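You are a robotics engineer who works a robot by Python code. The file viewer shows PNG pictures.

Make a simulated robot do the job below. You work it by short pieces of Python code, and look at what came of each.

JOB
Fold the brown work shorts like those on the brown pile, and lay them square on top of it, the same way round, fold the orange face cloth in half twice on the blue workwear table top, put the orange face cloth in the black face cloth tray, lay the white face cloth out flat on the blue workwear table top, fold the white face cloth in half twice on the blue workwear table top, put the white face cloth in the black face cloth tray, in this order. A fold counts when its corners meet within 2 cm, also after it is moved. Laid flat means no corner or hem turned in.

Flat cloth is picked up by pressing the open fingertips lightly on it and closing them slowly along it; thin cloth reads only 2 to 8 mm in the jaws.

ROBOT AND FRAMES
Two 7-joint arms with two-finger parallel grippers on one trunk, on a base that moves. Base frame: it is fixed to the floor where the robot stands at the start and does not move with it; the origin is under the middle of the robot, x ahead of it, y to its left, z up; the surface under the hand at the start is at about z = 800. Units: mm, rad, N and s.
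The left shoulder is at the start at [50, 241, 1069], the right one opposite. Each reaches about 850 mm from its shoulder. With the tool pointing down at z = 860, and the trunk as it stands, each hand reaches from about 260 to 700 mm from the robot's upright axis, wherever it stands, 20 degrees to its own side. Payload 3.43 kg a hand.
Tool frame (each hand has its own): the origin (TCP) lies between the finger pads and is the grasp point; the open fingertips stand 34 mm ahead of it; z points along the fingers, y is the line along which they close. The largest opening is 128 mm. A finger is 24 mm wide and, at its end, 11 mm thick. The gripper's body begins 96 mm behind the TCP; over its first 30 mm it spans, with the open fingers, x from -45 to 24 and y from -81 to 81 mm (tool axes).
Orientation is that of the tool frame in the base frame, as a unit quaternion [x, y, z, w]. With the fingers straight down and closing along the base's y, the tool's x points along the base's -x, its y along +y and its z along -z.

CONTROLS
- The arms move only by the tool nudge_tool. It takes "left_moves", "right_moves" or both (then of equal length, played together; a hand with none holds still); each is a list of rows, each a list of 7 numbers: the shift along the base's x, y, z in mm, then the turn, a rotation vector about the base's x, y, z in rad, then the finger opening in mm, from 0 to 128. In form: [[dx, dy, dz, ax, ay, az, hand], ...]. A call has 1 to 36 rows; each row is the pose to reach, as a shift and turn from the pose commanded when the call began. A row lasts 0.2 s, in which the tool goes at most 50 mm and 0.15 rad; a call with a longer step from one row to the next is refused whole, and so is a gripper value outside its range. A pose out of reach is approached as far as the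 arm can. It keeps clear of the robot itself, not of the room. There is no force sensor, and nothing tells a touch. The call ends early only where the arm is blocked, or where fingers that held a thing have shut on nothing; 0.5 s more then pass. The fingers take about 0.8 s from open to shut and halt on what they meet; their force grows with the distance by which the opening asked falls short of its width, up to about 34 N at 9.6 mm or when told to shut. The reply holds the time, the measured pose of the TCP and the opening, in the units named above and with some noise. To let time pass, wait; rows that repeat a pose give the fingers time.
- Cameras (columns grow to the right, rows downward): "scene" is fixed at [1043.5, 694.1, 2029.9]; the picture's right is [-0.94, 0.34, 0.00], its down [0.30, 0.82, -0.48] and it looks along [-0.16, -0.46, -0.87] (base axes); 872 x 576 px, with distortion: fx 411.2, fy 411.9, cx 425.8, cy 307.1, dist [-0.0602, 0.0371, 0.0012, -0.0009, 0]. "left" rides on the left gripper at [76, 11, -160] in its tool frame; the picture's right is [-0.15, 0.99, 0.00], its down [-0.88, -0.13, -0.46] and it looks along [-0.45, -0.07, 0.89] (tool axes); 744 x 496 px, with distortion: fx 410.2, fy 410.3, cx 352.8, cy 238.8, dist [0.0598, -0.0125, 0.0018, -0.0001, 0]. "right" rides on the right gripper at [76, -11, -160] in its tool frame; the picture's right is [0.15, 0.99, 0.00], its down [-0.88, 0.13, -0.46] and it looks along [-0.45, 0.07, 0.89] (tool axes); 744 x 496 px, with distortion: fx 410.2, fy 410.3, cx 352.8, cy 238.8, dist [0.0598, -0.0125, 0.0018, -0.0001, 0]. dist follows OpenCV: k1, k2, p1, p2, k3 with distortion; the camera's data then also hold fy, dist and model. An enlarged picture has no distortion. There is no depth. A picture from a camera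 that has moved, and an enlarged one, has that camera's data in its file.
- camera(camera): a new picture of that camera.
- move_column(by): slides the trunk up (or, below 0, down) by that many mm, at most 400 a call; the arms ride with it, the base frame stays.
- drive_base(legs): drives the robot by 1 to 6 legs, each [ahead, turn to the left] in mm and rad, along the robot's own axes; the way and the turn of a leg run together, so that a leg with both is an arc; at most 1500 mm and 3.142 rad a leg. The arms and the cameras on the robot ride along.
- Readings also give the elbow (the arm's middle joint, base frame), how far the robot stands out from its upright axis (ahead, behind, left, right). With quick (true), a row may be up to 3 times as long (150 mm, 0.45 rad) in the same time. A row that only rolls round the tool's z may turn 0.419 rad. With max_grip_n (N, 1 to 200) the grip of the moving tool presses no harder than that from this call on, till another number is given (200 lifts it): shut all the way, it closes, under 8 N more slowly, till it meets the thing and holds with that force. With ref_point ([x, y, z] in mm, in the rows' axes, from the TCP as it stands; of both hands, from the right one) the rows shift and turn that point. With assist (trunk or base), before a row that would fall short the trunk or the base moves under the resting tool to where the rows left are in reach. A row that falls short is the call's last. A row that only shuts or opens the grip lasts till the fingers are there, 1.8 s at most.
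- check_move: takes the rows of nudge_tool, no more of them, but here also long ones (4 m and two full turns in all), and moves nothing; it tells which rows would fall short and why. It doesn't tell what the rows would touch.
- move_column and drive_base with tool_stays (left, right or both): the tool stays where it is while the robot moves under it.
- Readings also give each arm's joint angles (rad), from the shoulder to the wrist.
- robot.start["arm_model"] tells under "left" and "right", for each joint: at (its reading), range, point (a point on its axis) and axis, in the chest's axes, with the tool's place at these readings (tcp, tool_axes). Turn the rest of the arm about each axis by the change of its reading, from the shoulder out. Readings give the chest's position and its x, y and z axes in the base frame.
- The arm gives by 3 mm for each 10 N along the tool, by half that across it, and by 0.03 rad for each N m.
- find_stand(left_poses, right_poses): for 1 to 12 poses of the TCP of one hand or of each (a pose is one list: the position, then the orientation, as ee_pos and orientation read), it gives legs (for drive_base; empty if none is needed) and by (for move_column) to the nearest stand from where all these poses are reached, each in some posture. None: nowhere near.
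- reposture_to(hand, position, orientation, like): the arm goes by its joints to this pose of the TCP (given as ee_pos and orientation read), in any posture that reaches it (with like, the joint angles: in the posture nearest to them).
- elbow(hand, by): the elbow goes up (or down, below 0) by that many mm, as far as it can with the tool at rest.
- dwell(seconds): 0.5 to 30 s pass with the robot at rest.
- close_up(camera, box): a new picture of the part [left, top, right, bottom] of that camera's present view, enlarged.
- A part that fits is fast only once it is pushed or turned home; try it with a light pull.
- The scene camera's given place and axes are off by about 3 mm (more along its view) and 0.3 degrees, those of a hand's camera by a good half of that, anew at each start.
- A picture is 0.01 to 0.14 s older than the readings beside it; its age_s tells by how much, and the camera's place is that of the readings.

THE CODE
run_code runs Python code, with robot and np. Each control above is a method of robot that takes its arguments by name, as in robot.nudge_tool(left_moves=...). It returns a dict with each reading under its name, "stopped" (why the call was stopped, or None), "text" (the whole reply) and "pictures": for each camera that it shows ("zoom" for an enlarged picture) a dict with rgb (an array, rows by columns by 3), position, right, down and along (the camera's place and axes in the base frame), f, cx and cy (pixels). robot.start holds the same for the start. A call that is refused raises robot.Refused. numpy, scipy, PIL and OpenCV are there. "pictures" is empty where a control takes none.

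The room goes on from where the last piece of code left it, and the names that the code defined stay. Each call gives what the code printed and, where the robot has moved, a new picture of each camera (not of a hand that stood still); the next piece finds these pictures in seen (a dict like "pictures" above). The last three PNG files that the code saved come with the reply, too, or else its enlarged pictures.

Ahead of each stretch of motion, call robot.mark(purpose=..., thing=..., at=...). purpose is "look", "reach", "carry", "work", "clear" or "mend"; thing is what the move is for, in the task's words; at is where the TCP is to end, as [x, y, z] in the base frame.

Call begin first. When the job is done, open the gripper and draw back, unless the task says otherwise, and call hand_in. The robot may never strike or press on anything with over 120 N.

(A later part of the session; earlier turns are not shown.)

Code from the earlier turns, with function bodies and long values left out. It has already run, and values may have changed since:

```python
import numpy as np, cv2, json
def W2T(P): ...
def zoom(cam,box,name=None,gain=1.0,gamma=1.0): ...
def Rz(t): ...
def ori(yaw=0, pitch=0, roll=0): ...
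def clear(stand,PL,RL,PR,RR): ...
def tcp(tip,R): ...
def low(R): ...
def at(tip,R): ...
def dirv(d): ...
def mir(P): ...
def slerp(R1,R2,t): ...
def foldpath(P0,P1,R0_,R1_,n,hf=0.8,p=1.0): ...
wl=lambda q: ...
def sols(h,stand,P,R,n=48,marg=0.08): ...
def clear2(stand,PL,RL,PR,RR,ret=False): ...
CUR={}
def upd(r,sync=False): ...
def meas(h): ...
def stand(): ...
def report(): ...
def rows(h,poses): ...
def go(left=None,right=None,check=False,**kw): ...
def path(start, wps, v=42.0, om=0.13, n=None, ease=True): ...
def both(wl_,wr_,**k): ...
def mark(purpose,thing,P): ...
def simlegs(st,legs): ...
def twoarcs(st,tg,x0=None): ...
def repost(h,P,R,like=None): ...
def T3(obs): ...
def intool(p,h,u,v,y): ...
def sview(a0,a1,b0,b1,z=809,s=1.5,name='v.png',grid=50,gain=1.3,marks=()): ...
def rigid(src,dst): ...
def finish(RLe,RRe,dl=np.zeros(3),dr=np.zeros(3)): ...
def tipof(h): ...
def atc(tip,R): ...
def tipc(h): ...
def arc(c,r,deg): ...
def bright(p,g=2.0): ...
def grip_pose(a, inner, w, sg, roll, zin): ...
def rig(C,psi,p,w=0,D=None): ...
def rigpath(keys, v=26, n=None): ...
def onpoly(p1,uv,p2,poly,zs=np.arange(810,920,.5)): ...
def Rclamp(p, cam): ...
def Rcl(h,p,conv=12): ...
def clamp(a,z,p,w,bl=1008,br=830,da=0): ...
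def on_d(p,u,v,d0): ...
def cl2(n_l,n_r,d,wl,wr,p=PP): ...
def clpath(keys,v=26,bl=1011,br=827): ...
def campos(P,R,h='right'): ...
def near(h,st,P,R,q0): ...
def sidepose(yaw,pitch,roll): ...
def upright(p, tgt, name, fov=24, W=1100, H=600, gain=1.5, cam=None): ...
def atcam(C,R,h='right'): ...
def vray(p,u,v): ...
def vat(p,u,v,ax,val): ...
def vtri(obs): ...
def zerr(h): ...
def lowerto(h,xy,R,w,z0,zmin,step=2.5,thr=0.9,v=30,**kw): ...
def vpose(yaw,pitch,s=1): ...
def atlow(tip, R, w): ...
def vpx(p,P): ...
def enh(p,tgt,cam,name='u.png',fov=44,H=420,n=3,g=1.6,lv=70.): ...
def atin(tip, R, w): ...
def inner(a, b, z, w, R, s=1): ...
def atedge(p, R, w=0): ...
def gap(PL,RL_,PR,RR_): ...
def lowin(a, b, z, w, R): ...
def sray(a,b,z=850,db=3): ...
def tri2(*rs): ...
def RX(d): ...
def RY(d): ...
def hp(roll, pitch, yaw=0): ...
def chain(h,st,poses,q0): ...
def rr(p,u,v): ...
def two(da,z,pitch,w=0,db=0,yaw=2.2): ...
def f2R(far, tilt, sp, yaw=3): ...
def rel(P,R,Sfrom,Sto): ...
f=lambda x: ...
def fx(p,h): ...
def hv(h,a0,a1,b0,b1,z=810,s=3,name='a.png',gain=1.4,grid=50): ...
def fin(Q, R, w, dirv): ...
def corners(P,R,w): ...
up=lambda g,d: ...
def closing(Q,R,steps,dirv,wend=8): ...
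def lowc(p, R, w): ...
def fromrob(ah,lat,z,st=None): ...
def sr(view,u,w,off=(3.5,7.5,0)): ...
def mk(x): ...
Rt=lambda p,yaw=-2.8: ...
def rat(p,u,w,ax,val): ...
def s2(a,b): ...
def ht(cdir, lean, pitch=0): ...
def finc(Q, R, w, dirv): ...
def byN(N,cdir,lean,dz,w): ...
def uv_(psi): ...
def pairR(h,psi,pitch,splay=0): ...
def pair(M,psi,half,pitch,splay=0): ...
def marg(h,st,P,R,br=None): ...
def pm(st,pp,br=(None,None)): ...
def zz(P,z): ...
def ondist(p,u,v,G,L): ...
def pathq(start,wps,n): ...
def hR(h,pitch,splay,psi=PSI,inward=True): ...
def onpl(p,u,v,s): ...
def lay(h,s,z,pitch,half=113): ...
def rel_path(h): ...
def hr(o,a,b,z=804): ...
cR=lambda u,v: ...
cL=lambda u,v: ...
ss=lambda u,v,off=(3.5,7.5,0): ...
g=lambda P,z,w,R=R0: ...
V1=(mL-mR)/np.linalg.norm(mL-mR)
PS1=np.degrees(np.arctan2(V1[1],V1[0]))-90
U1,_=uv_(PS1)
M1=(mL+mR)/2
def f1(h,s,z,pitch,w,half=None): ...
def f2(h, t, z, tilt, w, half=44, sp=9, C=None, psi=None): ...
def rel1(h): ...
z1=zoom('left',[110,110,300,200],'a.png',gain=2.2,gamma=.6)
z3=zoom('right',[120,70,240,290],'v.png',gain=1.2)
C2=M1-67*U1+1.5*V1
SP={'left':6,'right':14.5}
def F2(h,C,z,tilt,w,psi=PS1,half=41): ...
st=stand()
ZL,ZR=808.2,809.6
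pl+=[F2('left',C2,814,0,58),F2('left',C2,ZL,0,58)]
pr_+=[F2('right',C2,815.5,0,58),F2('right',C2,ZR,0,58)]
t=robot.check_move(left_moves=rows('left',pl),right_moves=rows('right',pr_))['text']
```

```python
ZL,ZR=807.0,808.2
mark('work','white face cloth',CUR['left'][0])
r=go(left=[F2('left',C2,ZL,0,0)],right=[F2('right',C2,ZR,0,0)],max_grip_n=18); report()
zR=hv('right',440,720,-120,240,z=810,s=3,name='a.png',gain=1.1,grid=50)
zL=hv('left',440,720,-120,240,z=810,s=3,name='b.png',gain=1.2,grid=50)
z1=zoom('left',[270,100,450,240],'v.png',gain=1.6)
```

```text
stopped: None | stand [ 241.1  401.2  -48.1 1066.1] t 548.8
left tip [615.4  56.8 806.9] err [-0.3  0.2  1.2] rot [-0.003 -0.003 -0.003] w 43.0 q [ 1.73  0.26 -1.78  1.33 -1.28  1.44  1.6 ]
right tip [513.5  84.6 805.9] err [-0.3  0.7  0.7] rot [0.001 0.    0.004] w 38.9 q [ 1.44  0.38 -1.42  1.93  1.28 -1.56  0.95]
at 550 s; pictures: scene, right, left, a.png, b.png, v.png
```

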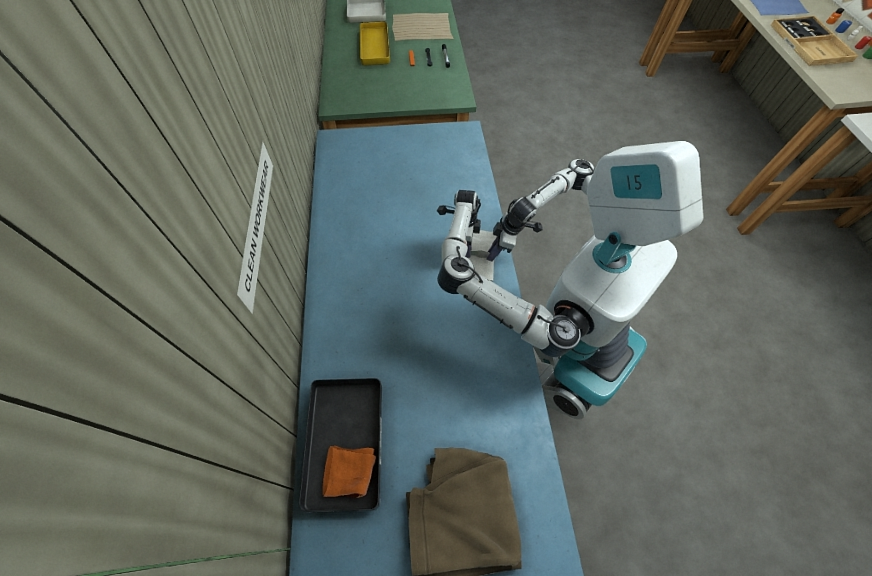

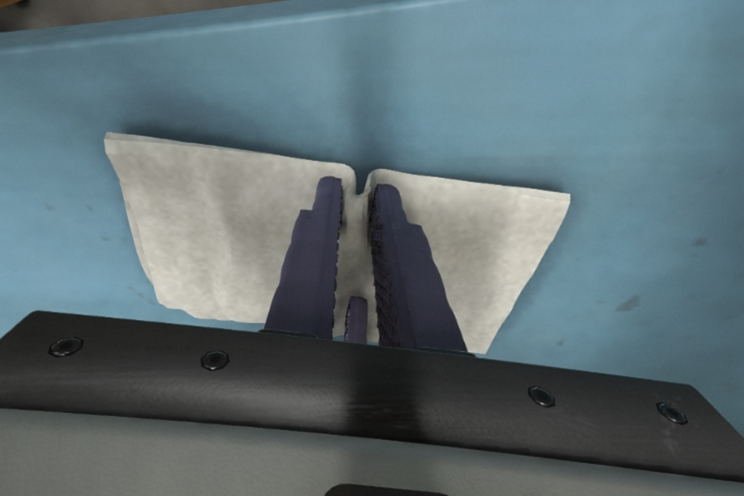

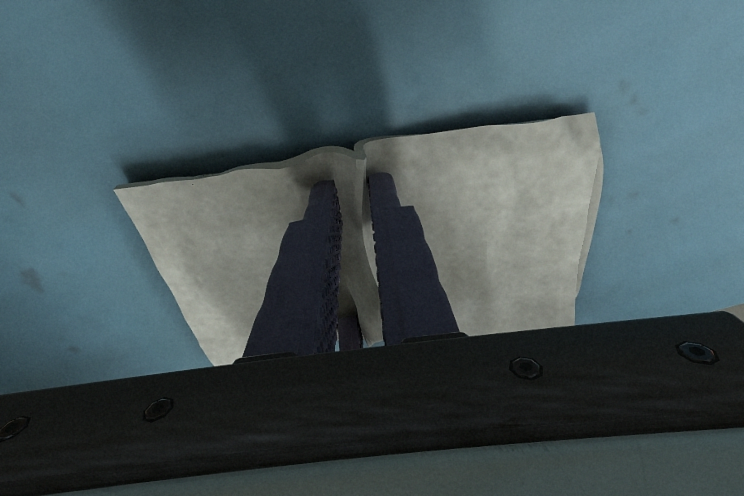

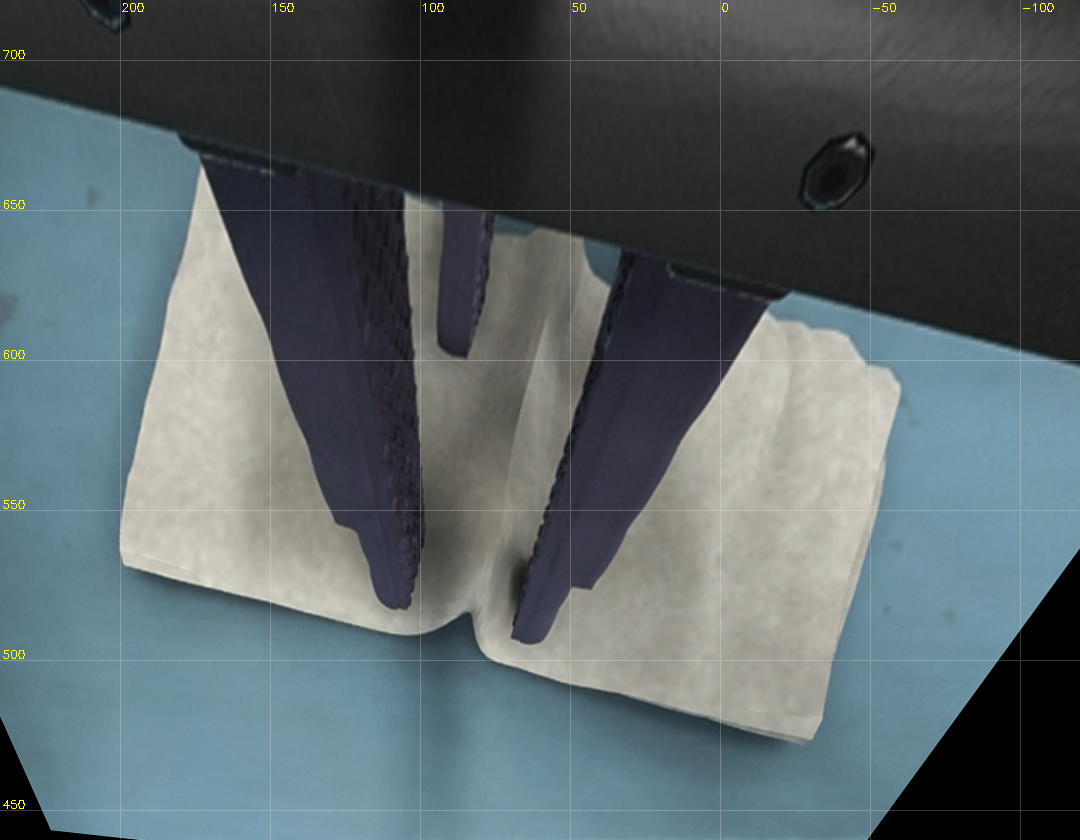

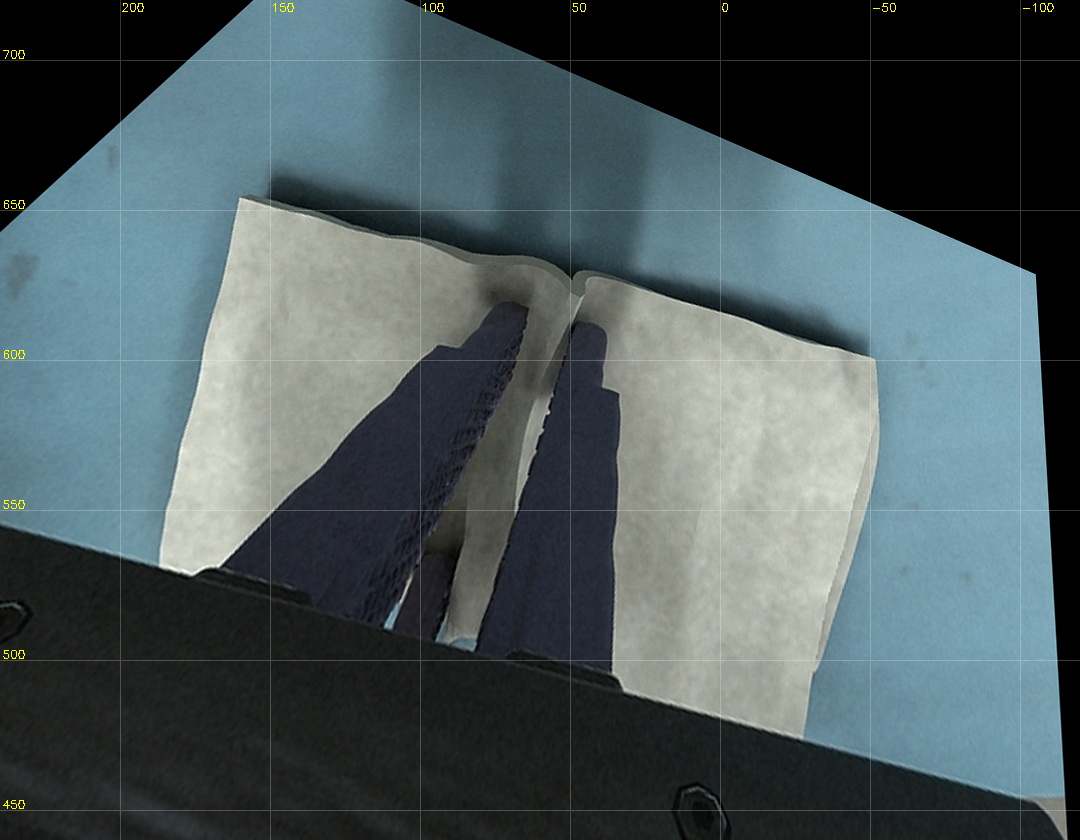

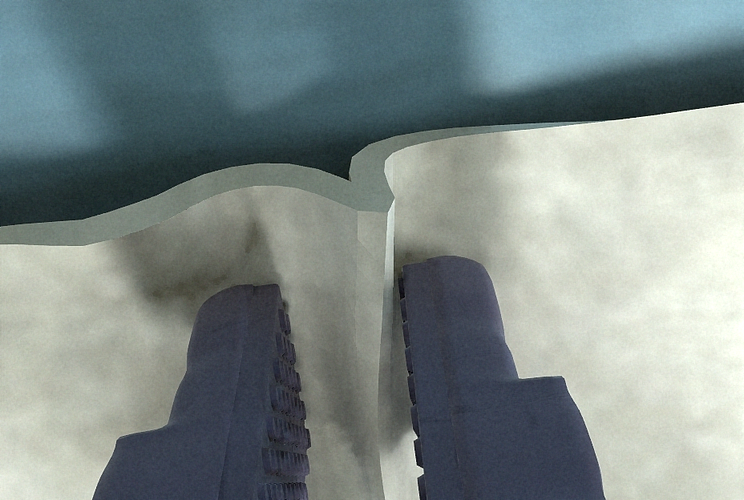

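```python
r=robot.camera(camera='left'); print({k:v for k,v in r.items() if 'width' in k or k=='clock'})
zR=hv('right',440,720,-120,240,z=810,s=3,name='a.png',gain=1.1,grid=50)
zL=hv('left',440,720,-120,240,z=810,s=3,name='b.png',gain=1.2,grid=50)
z1=zoom('left',[270,100,450,240],'v.png',gain=1.6)
```

```text
{}
at 550 s; pictures: a.png, b.png, v.png
```

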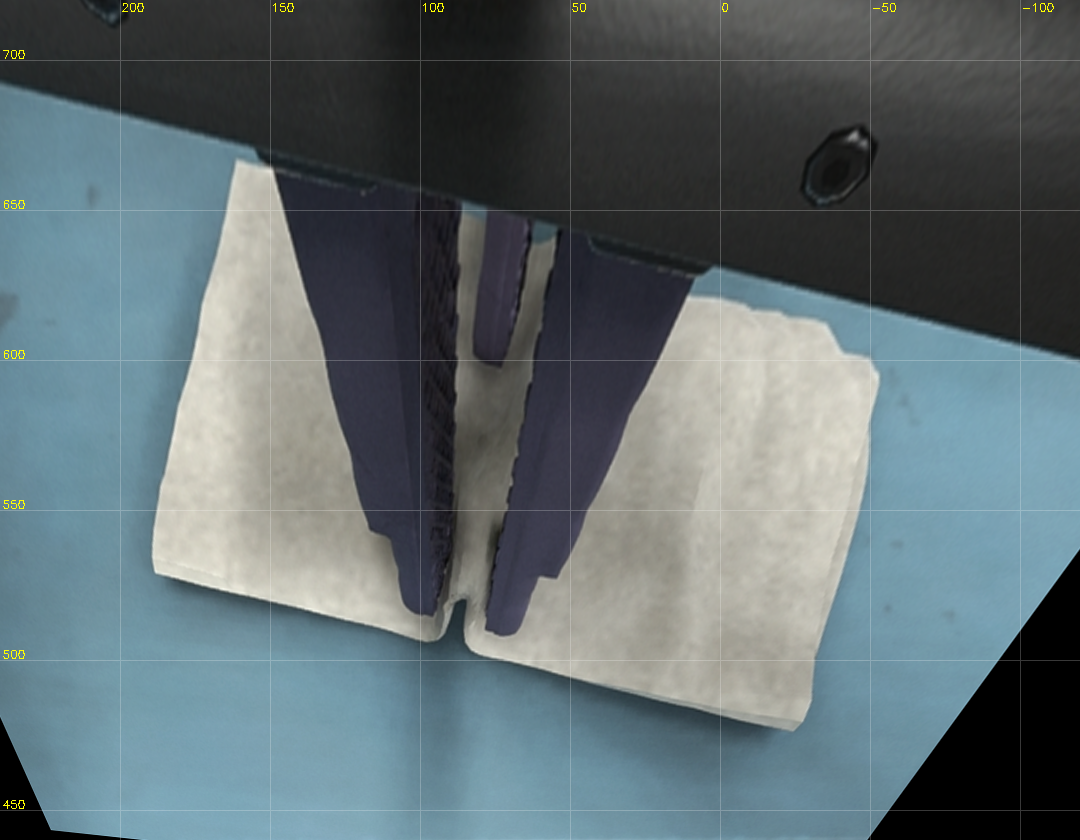

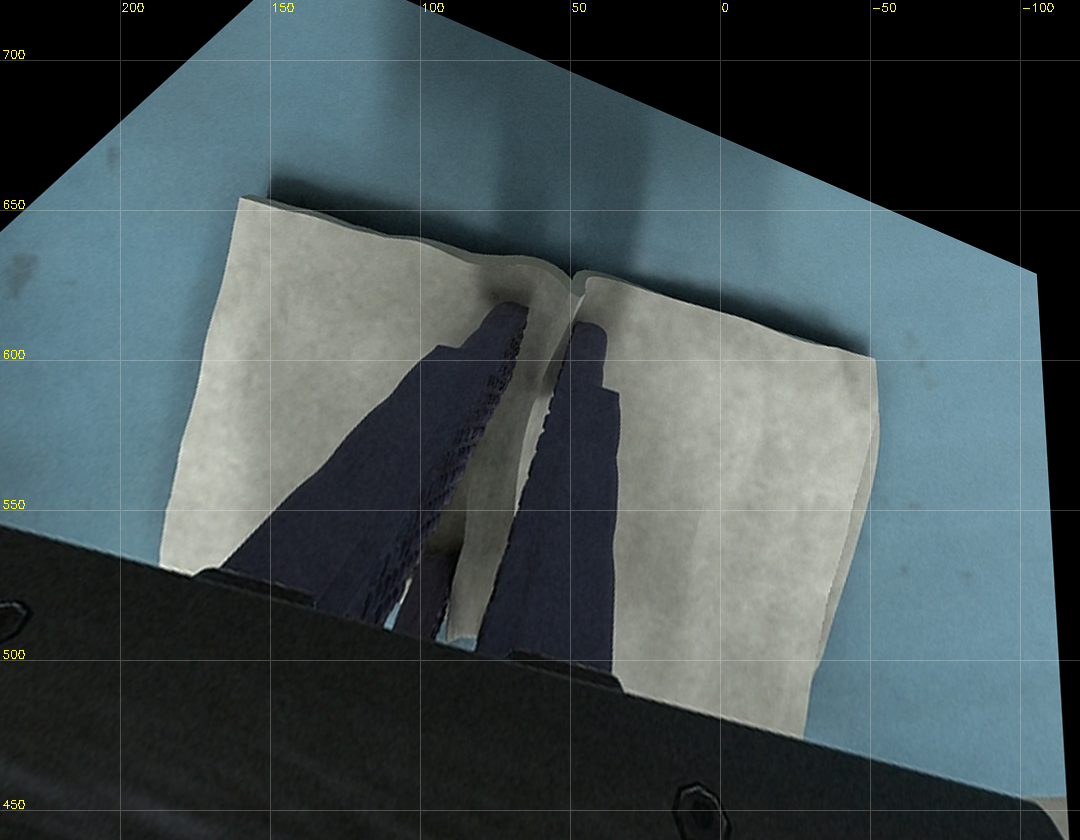

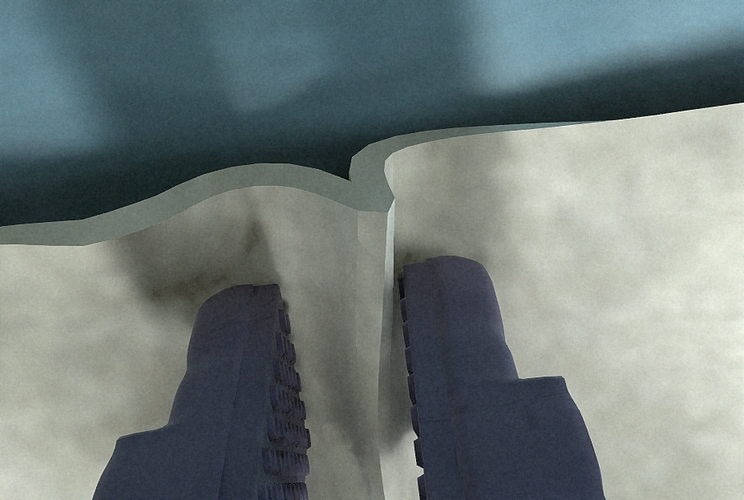

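```python
r=go(left=[F2('left',C2,ZL,0,0)],right=[F2('right',C2,ZR,0,0)],max_grip_n=18); report(); print(r['text'][:300])
zR=hv('right',440,720,-120,240,z=810,s=3,name='a.png',gain=1.1,grid=50)
zL=hv('left',440,720,-120,240,z=810,s=3,name='b.png',gain=1.2,grid=50)
z1=zoom('left',[270,100,450,240],'v.png',gain=1.6)
```

```text
stopped: None | stand [ 241.1  401.1  -48.1 1066.1] t 550.6
left tip [615.2  56.7 807.4] err [-0.5  0.1  1.7] rot [-0.007 -0.003 -0.003] w 4.6 q [ 1.73  0.26 -1.78  1.33 -1.28  1.44  1.6 ]
right tip [513.3  84.5 805.9] err [-0.4  0.6  0.7] rot [-0.001 -0.004  0.004] w 12.4 q [ 1.44  0.38 -1.42  1.94  1.28 -1.56  0.95]
clock: 550.6
left_ee_pos: [601.6, -100.3, 842.5]
left_orientation: [0.964, -0.26, -0.049, -0.01]
left_width: 4.6
left_joint angles: [1.73, 0.264, -1.778, 1.328, -1.281, 1.442, 1.597]
left_elbow: [766.0, 151.0, 1110.0]
right_ee_pos: [520.4, -52.8, 841.8]
right_orientation: [0.255, 0.958, -0.033, 0.12
at 551 s; pictures: scene, right, left, a.png, b.png, v.png
```

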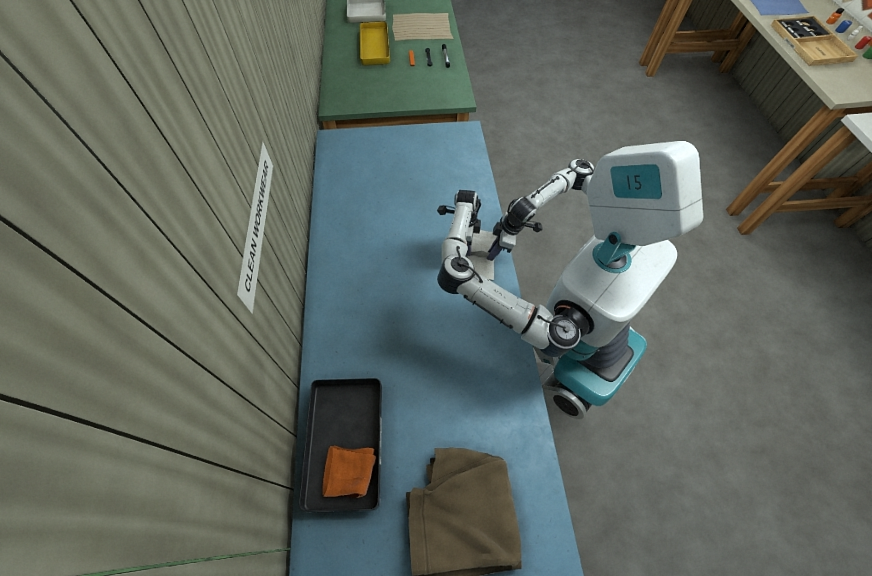

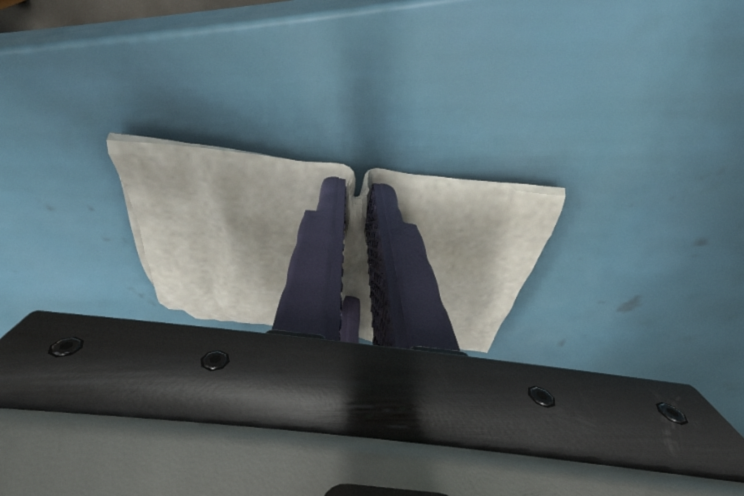

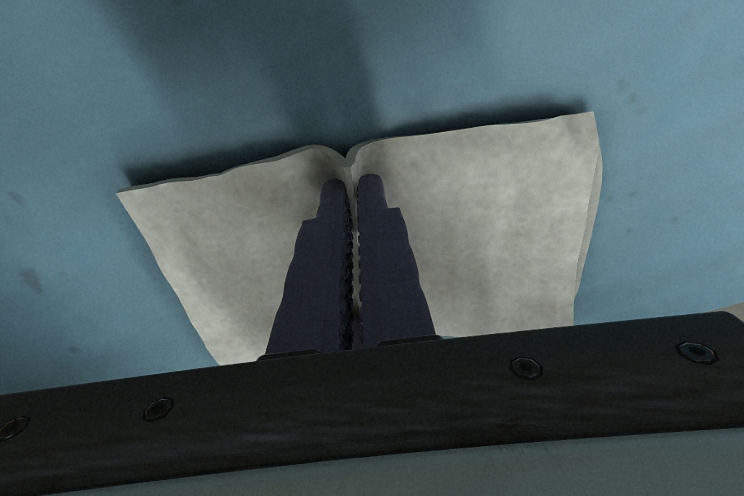

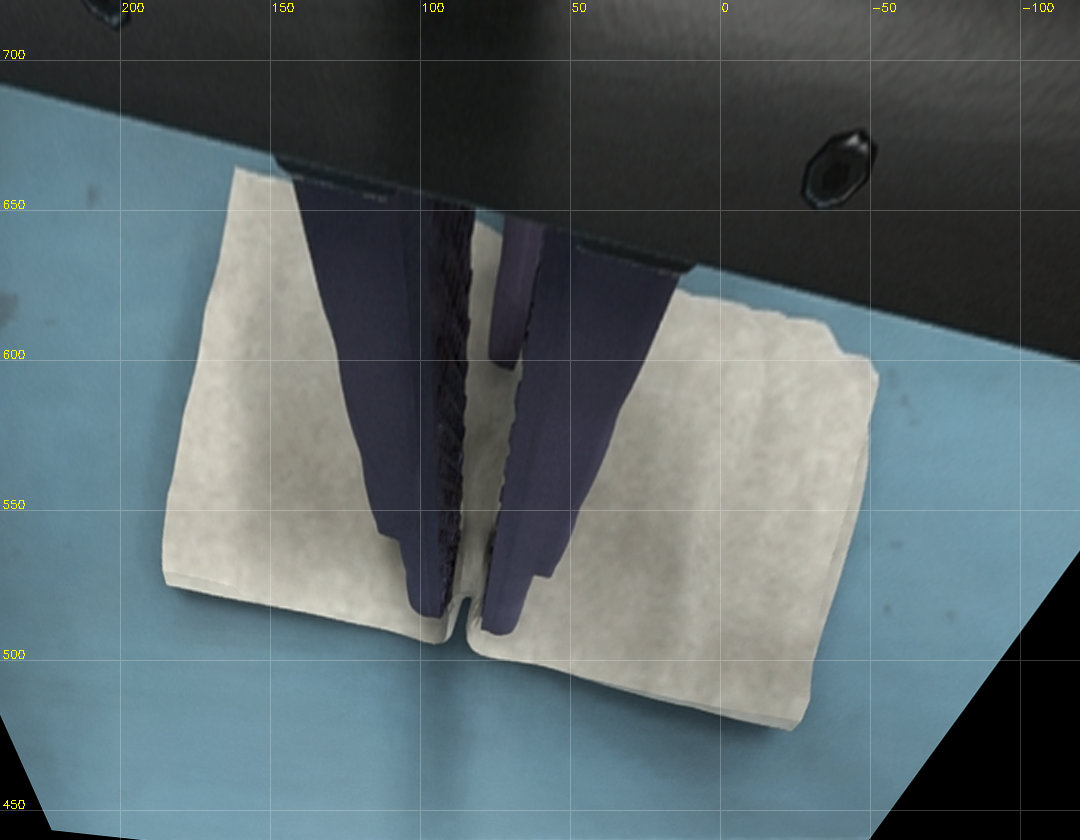

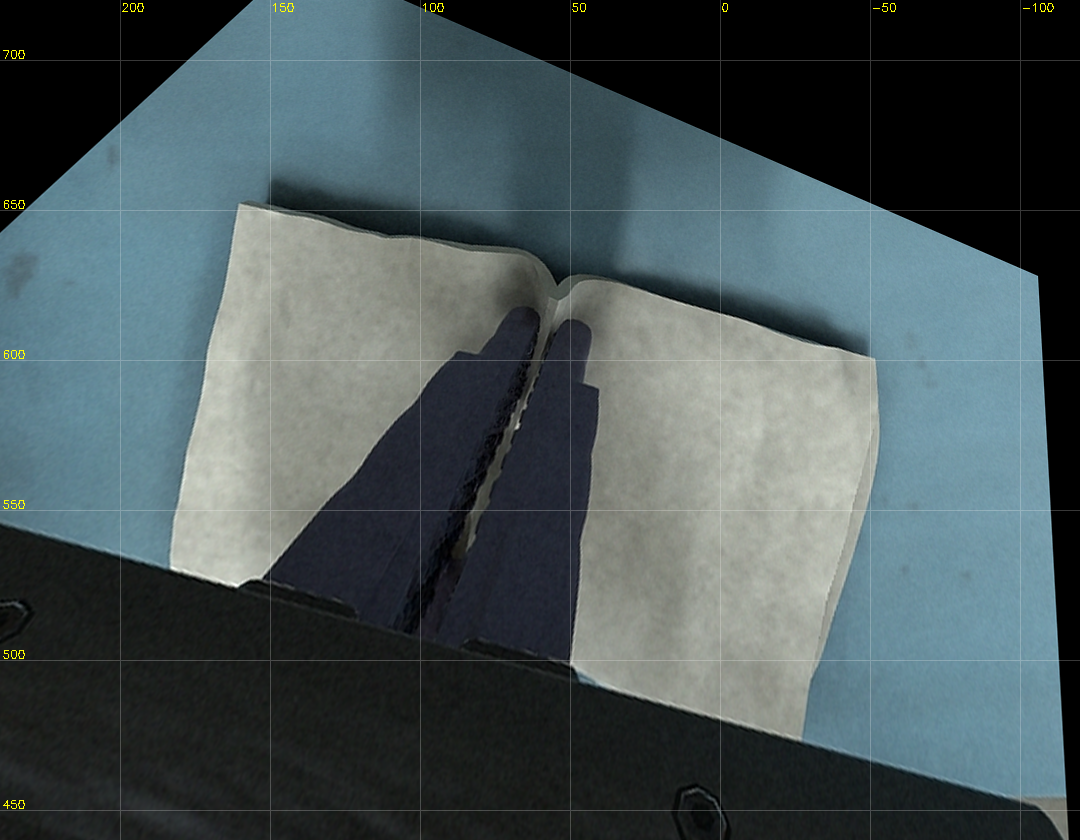

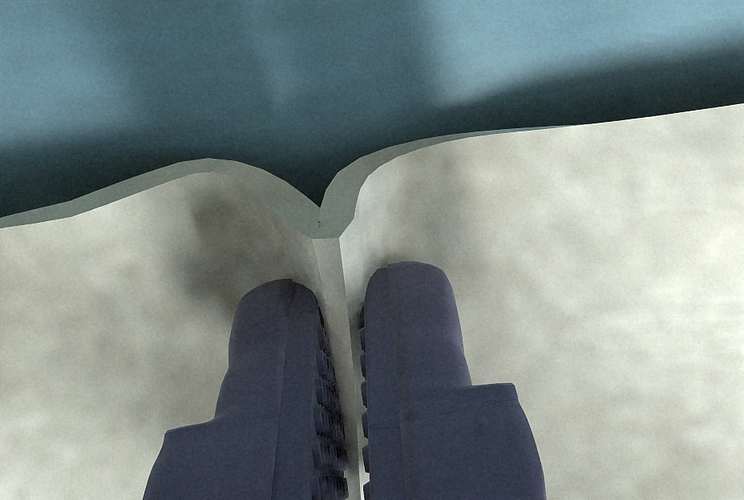

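```python
K=[(0,816,0),(-3,835,1),(-10,858,4)]
pl=[F2('left',C2+t*V1,z,ti,0) for t,z,ti in K]; pr_=[F2('right',C2+t*V1,z+1,ti,0) for t,z,ti in K]
r=go(left=pl,right=pr_,max_grip_n=18); report()
z1=zoom('left',[200,60,520,280],'a.png',gain=2.0,gamma=.8)
z2=zoom('right',[160,60,520,300],'b.png',gain=1.2)
```

```text
stopped: None | stand [ 241.1  401.2  -48.1 1066.6] t 551.8
left tip [613.7  46.7 857. ] err [ 0.6 -0.1  0.3] rot [ 0.002  0.003 -0.004] w 4.6 q [ 1.8   0.29 -1.74  1.34 -1.22  1.46  1.58]
right tip [511.3  74.2 856.3] err [0.2 0.2 0.3] rot [ 0.002 -0.     0.003] w 12.0 q [ 1.56  0.35 -1.38  1.92  1.37 -1.66  0.95]
at 552 s; pictures: scene, right, left, a.png, b.png
```

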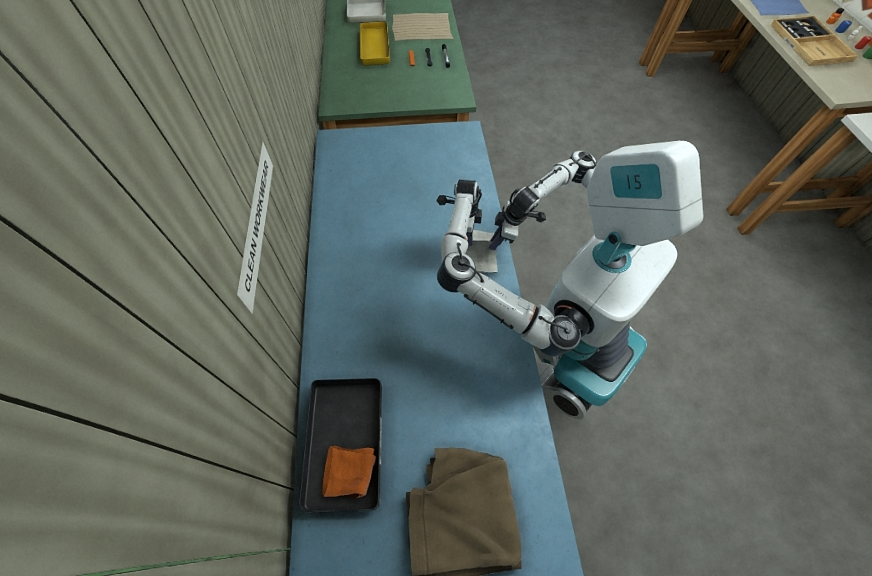

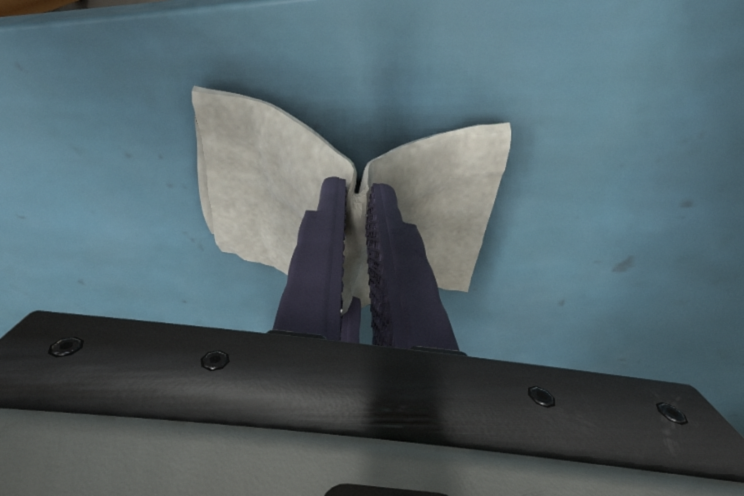

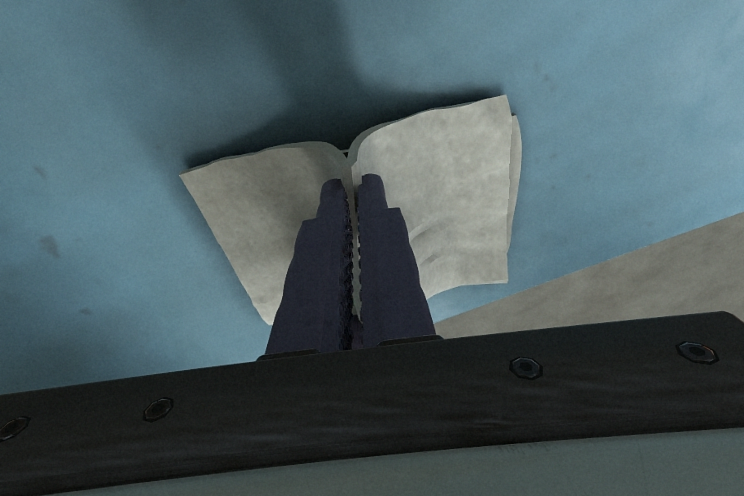

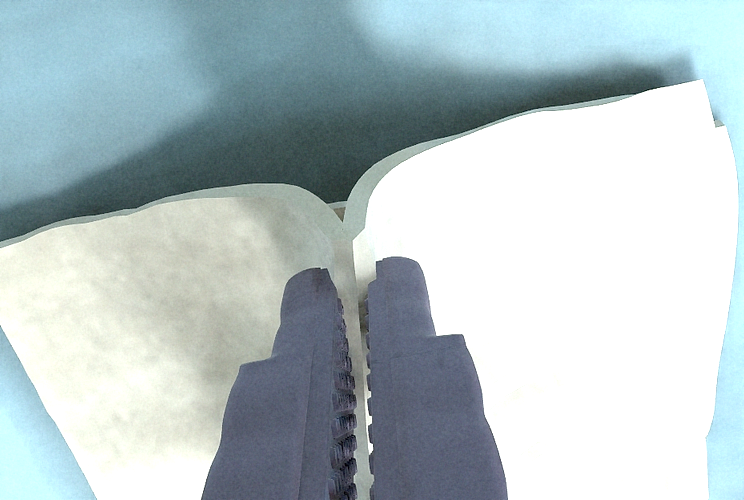

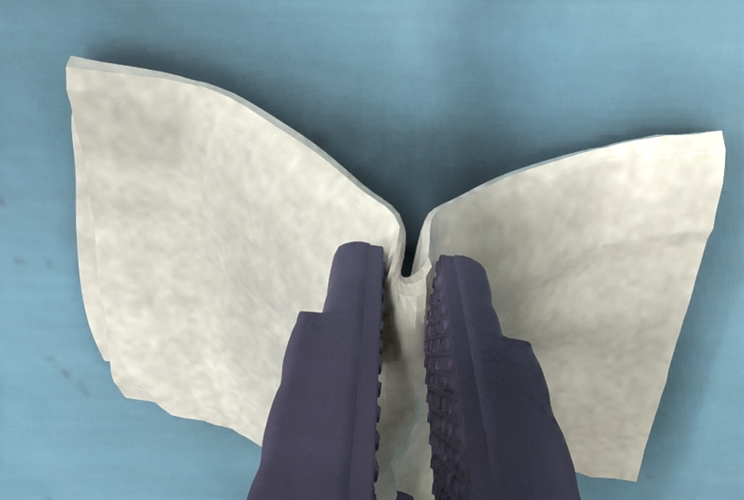

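```python
K=[(-6,845,2,0),(-2,829,0,0),(0,816,0,0),(0,809,0,0)]
pl=[F2('left',C2+t*V1,z,ti,w) for t,z,ti,w in K]; pr_=[F2('right',C2+t*V1,z+1,ti,w) for t,z,ti,w in K]
mark('mend','white face cloth',pl[-1][0])
r=go(left=pl,right=pr_,max_grip_n=18); report()
zL=hv('left',440,720,-120,240,z=810,s=3,name='b.png',gain=1.2,grid=50)
```

```text
stopped: None | stand [ 241.1  401.2  -48.1 1066.8] t 553.1
left tip [615.6  56.5 810.8] err [-0.1 -0.1  3.1] rot [-0.003  0.001 -0.003] w 4.8 q [ 1.74  0.26 -1.79  1.32 -1.26  1.44  1.59]
right tip [514.9  84.6 809.7] err [1.1 0.6 2.7] rot [-0.001 -0.008  0.002] w 12.0 q [ 1.45  0.38 -1.42  1.93  1.29 -1.56  0.95]
at 553 s; pictures: scene, right, left, b.png
```

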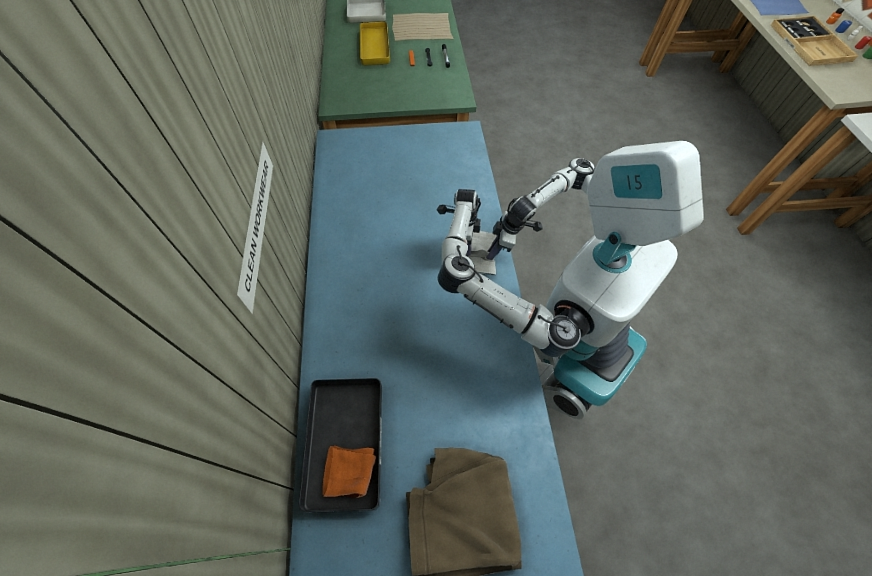

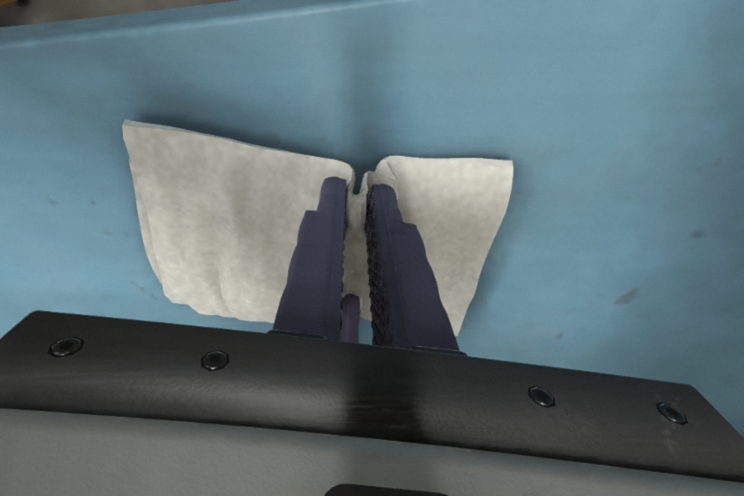

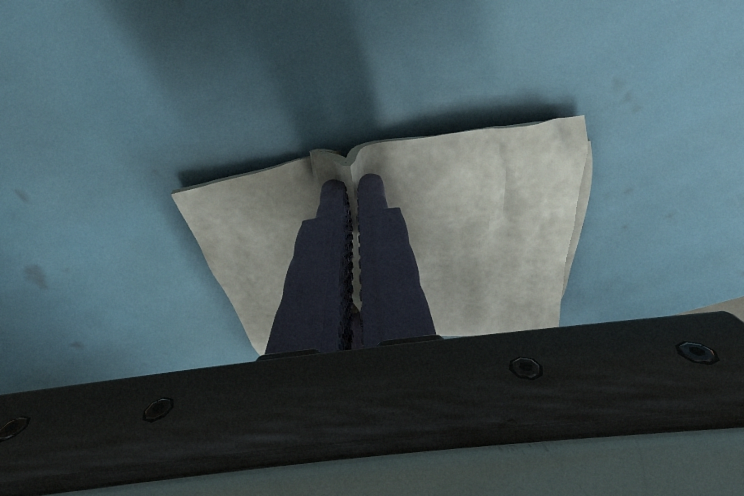

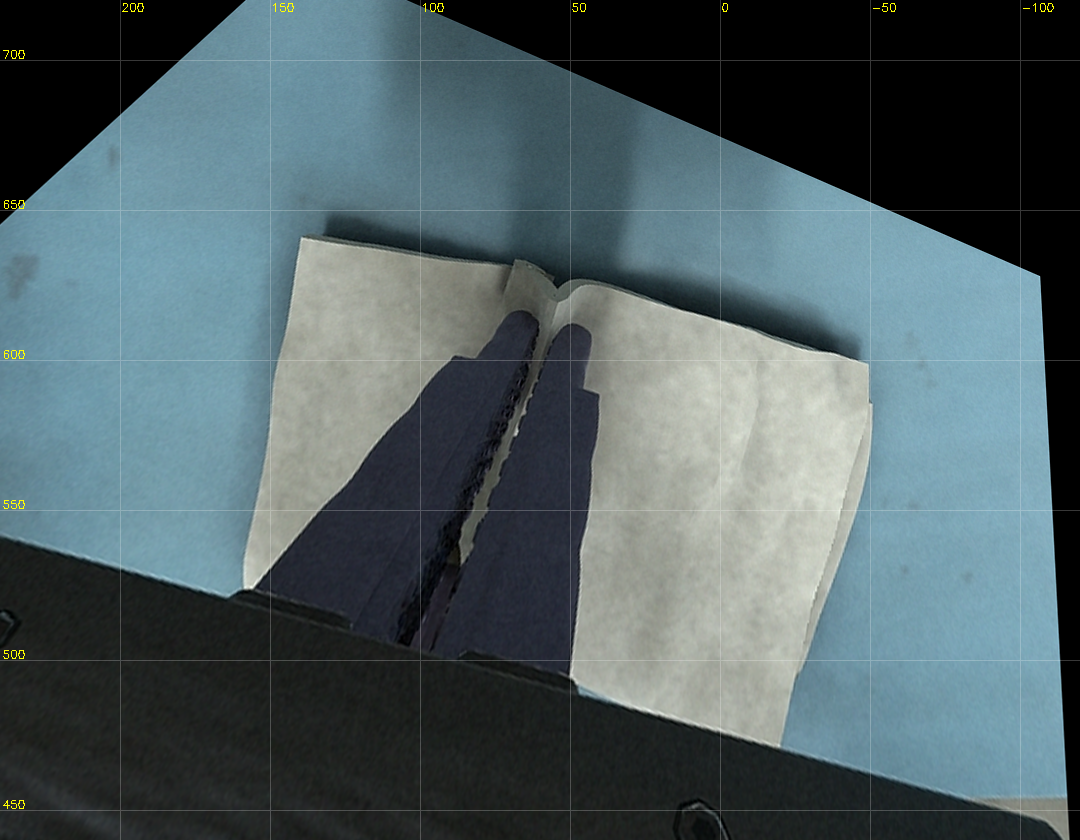

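```python
K=[(0,814,10),(1,824,24),(4,830,46),(6,826,58),(6,815,58),(6,808.3,58),(8,808.0,72),(10,808.0,88),(12,808.0,104),(13,808.0,118),(13,808.3,122),(13,818,122),(13,836,122)]
pl=[F2('left',C2+t*V1,z,0,w) for t,z,w in K]; pr_=[F2('right',C2+t*V1,z+1,0,w) for t,z,w in K]
r=go(left=pl,right=pr_,max_grip_n=200); report()
zR=hv('right',440,720,-120,240,z=810,s=3,name='a.png',gain=1.1,grid=50)
zL=hv('left',440,720,-120,240,z=810,s=3,name='b.png',gain=1.2,grid=50)
```

```text
stopped: None | stand [ 241.1  401.2  -48.1 1066.5] t 556.0
left tip [619.4  69.9 835. ] err [0.3 0.7 0.3] rot [-0.005 -0.001 -0.003] w 122.0 q [ 1.78  0.31 -1.77  1.38 -1.24  1.48  1.6 ]
right tip [516.7  96.7 834.2] err [-0.4  0.2  0.2] rot [ 0.001  0.002 -0.   ] w 121.6 q [ 1.48  0.34 -1.38  1.93  1.34 -1.61  0.98]
at 556 s; pictures: scene, right, left, a.png, b.png
```

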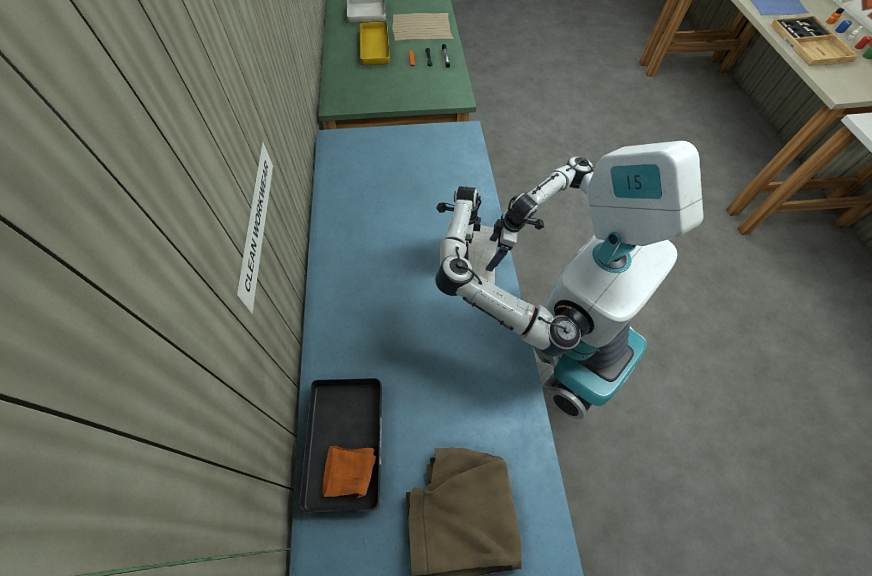

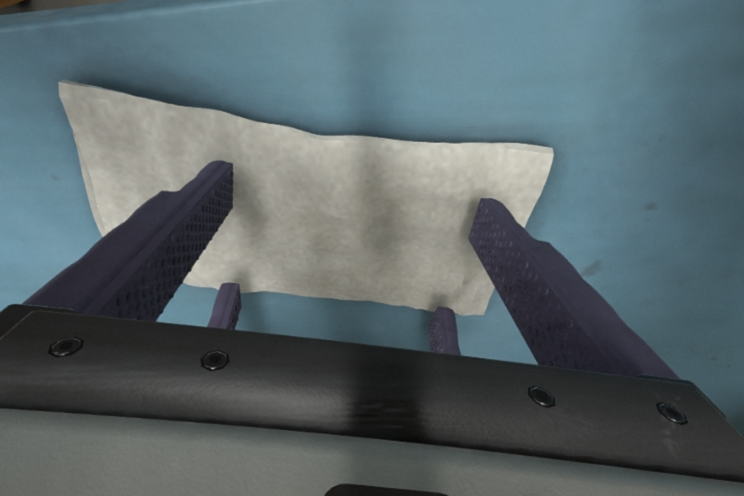

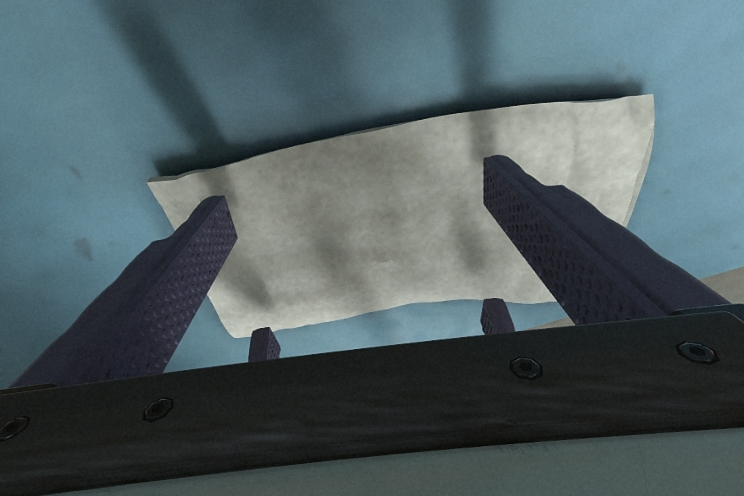

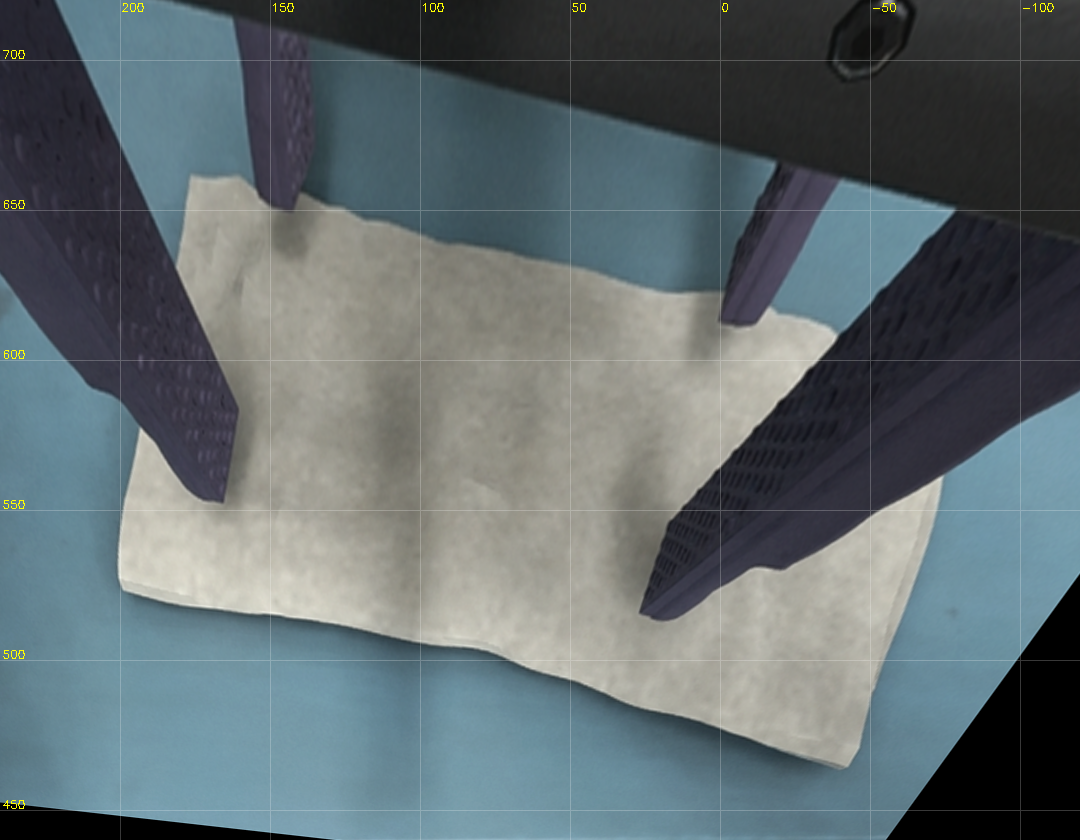

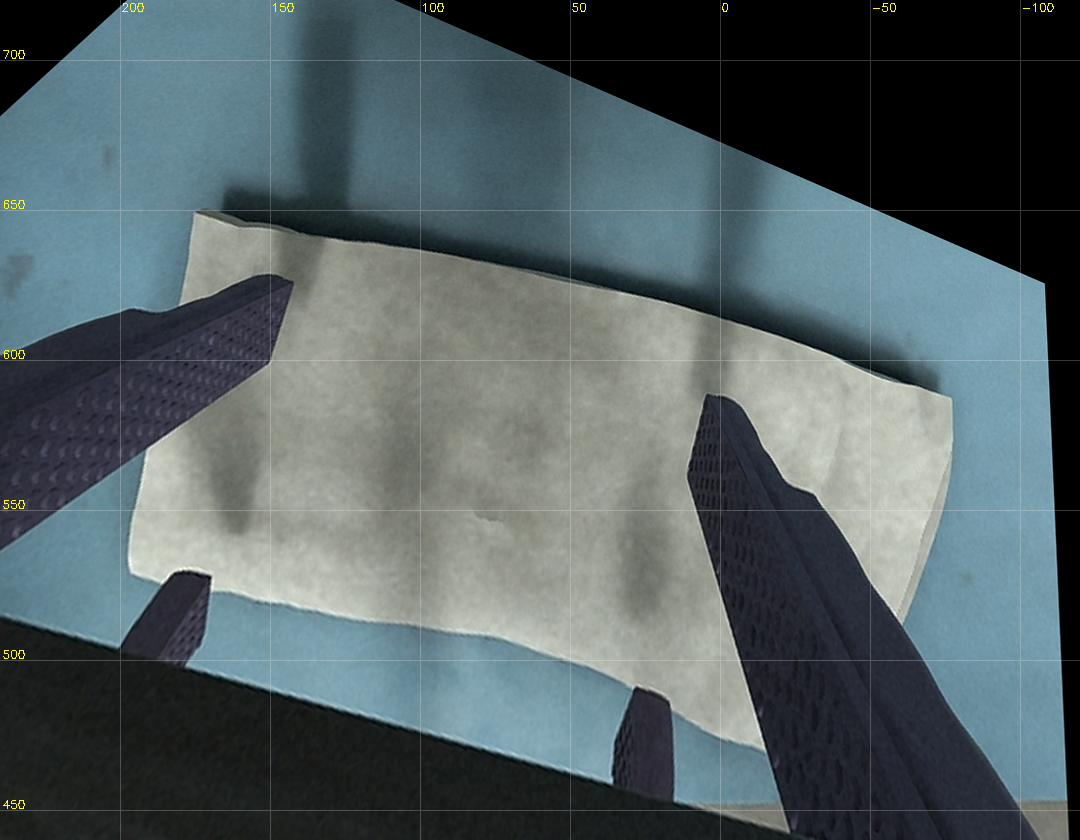

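```python
Rk=Rz(np.radians(PS1-90))@RY(-8)@RX(-27)@ori(270,0)
tipk=zz(M1+62*U1+45*V1,816)
wk=[F2('left',C2+25*V1+45*U1,840,2,80),(atc(tipk,Rk),Rk,8)]
pl=path(CUR['left'],wk,v=35)
t=robot.check_move(left_moves=rows('left',pl))['text'];print(len(pl),t[:400],[round(float(corners(*p)[:,2].min())) for p in pl])
if 'every row' in t:
    mark('look','white face cloth',pl[-1][0])
    r=go(left=pl); report()
    pk=robot.camera(camera='left')['pictures']['left']; print(W2T(pk['position']))
    za=fx(zoom('left',[150,170,350,300],'a.png',gain=1.8,gamma=.8),'left'); zb=fx(zoom('left',[400,110,660,280],'b.png',gain=1.8,gamma=.8),'left')
```

```text
5 every row is in reach [837, 836, 829, 819, 809]
stopped: None | stand [ 241.1  401.2  -48.1 1066.5] t 557.6
left tip [710.1  75.3 810.7] err [-0.5 -0.1  0.1] rot [-0.006  0.003 -0.003] w 8.0 q [ 1.58  0.33 -1.66  0.74 -1.03  1.67  0.96]
right tip [516.8  96.6 833.9] err [-0.3  0.1 -0.1] rot [ 0.001  0.002 -0.   ] w 121.6 q [ 1.48  0.34 -1.38  1.93  1.34 -1.61  0.98]
[852.26752015  46.25931363 954.2       ]
at 558 s; pictures: scene, left, a.png, b.png
```

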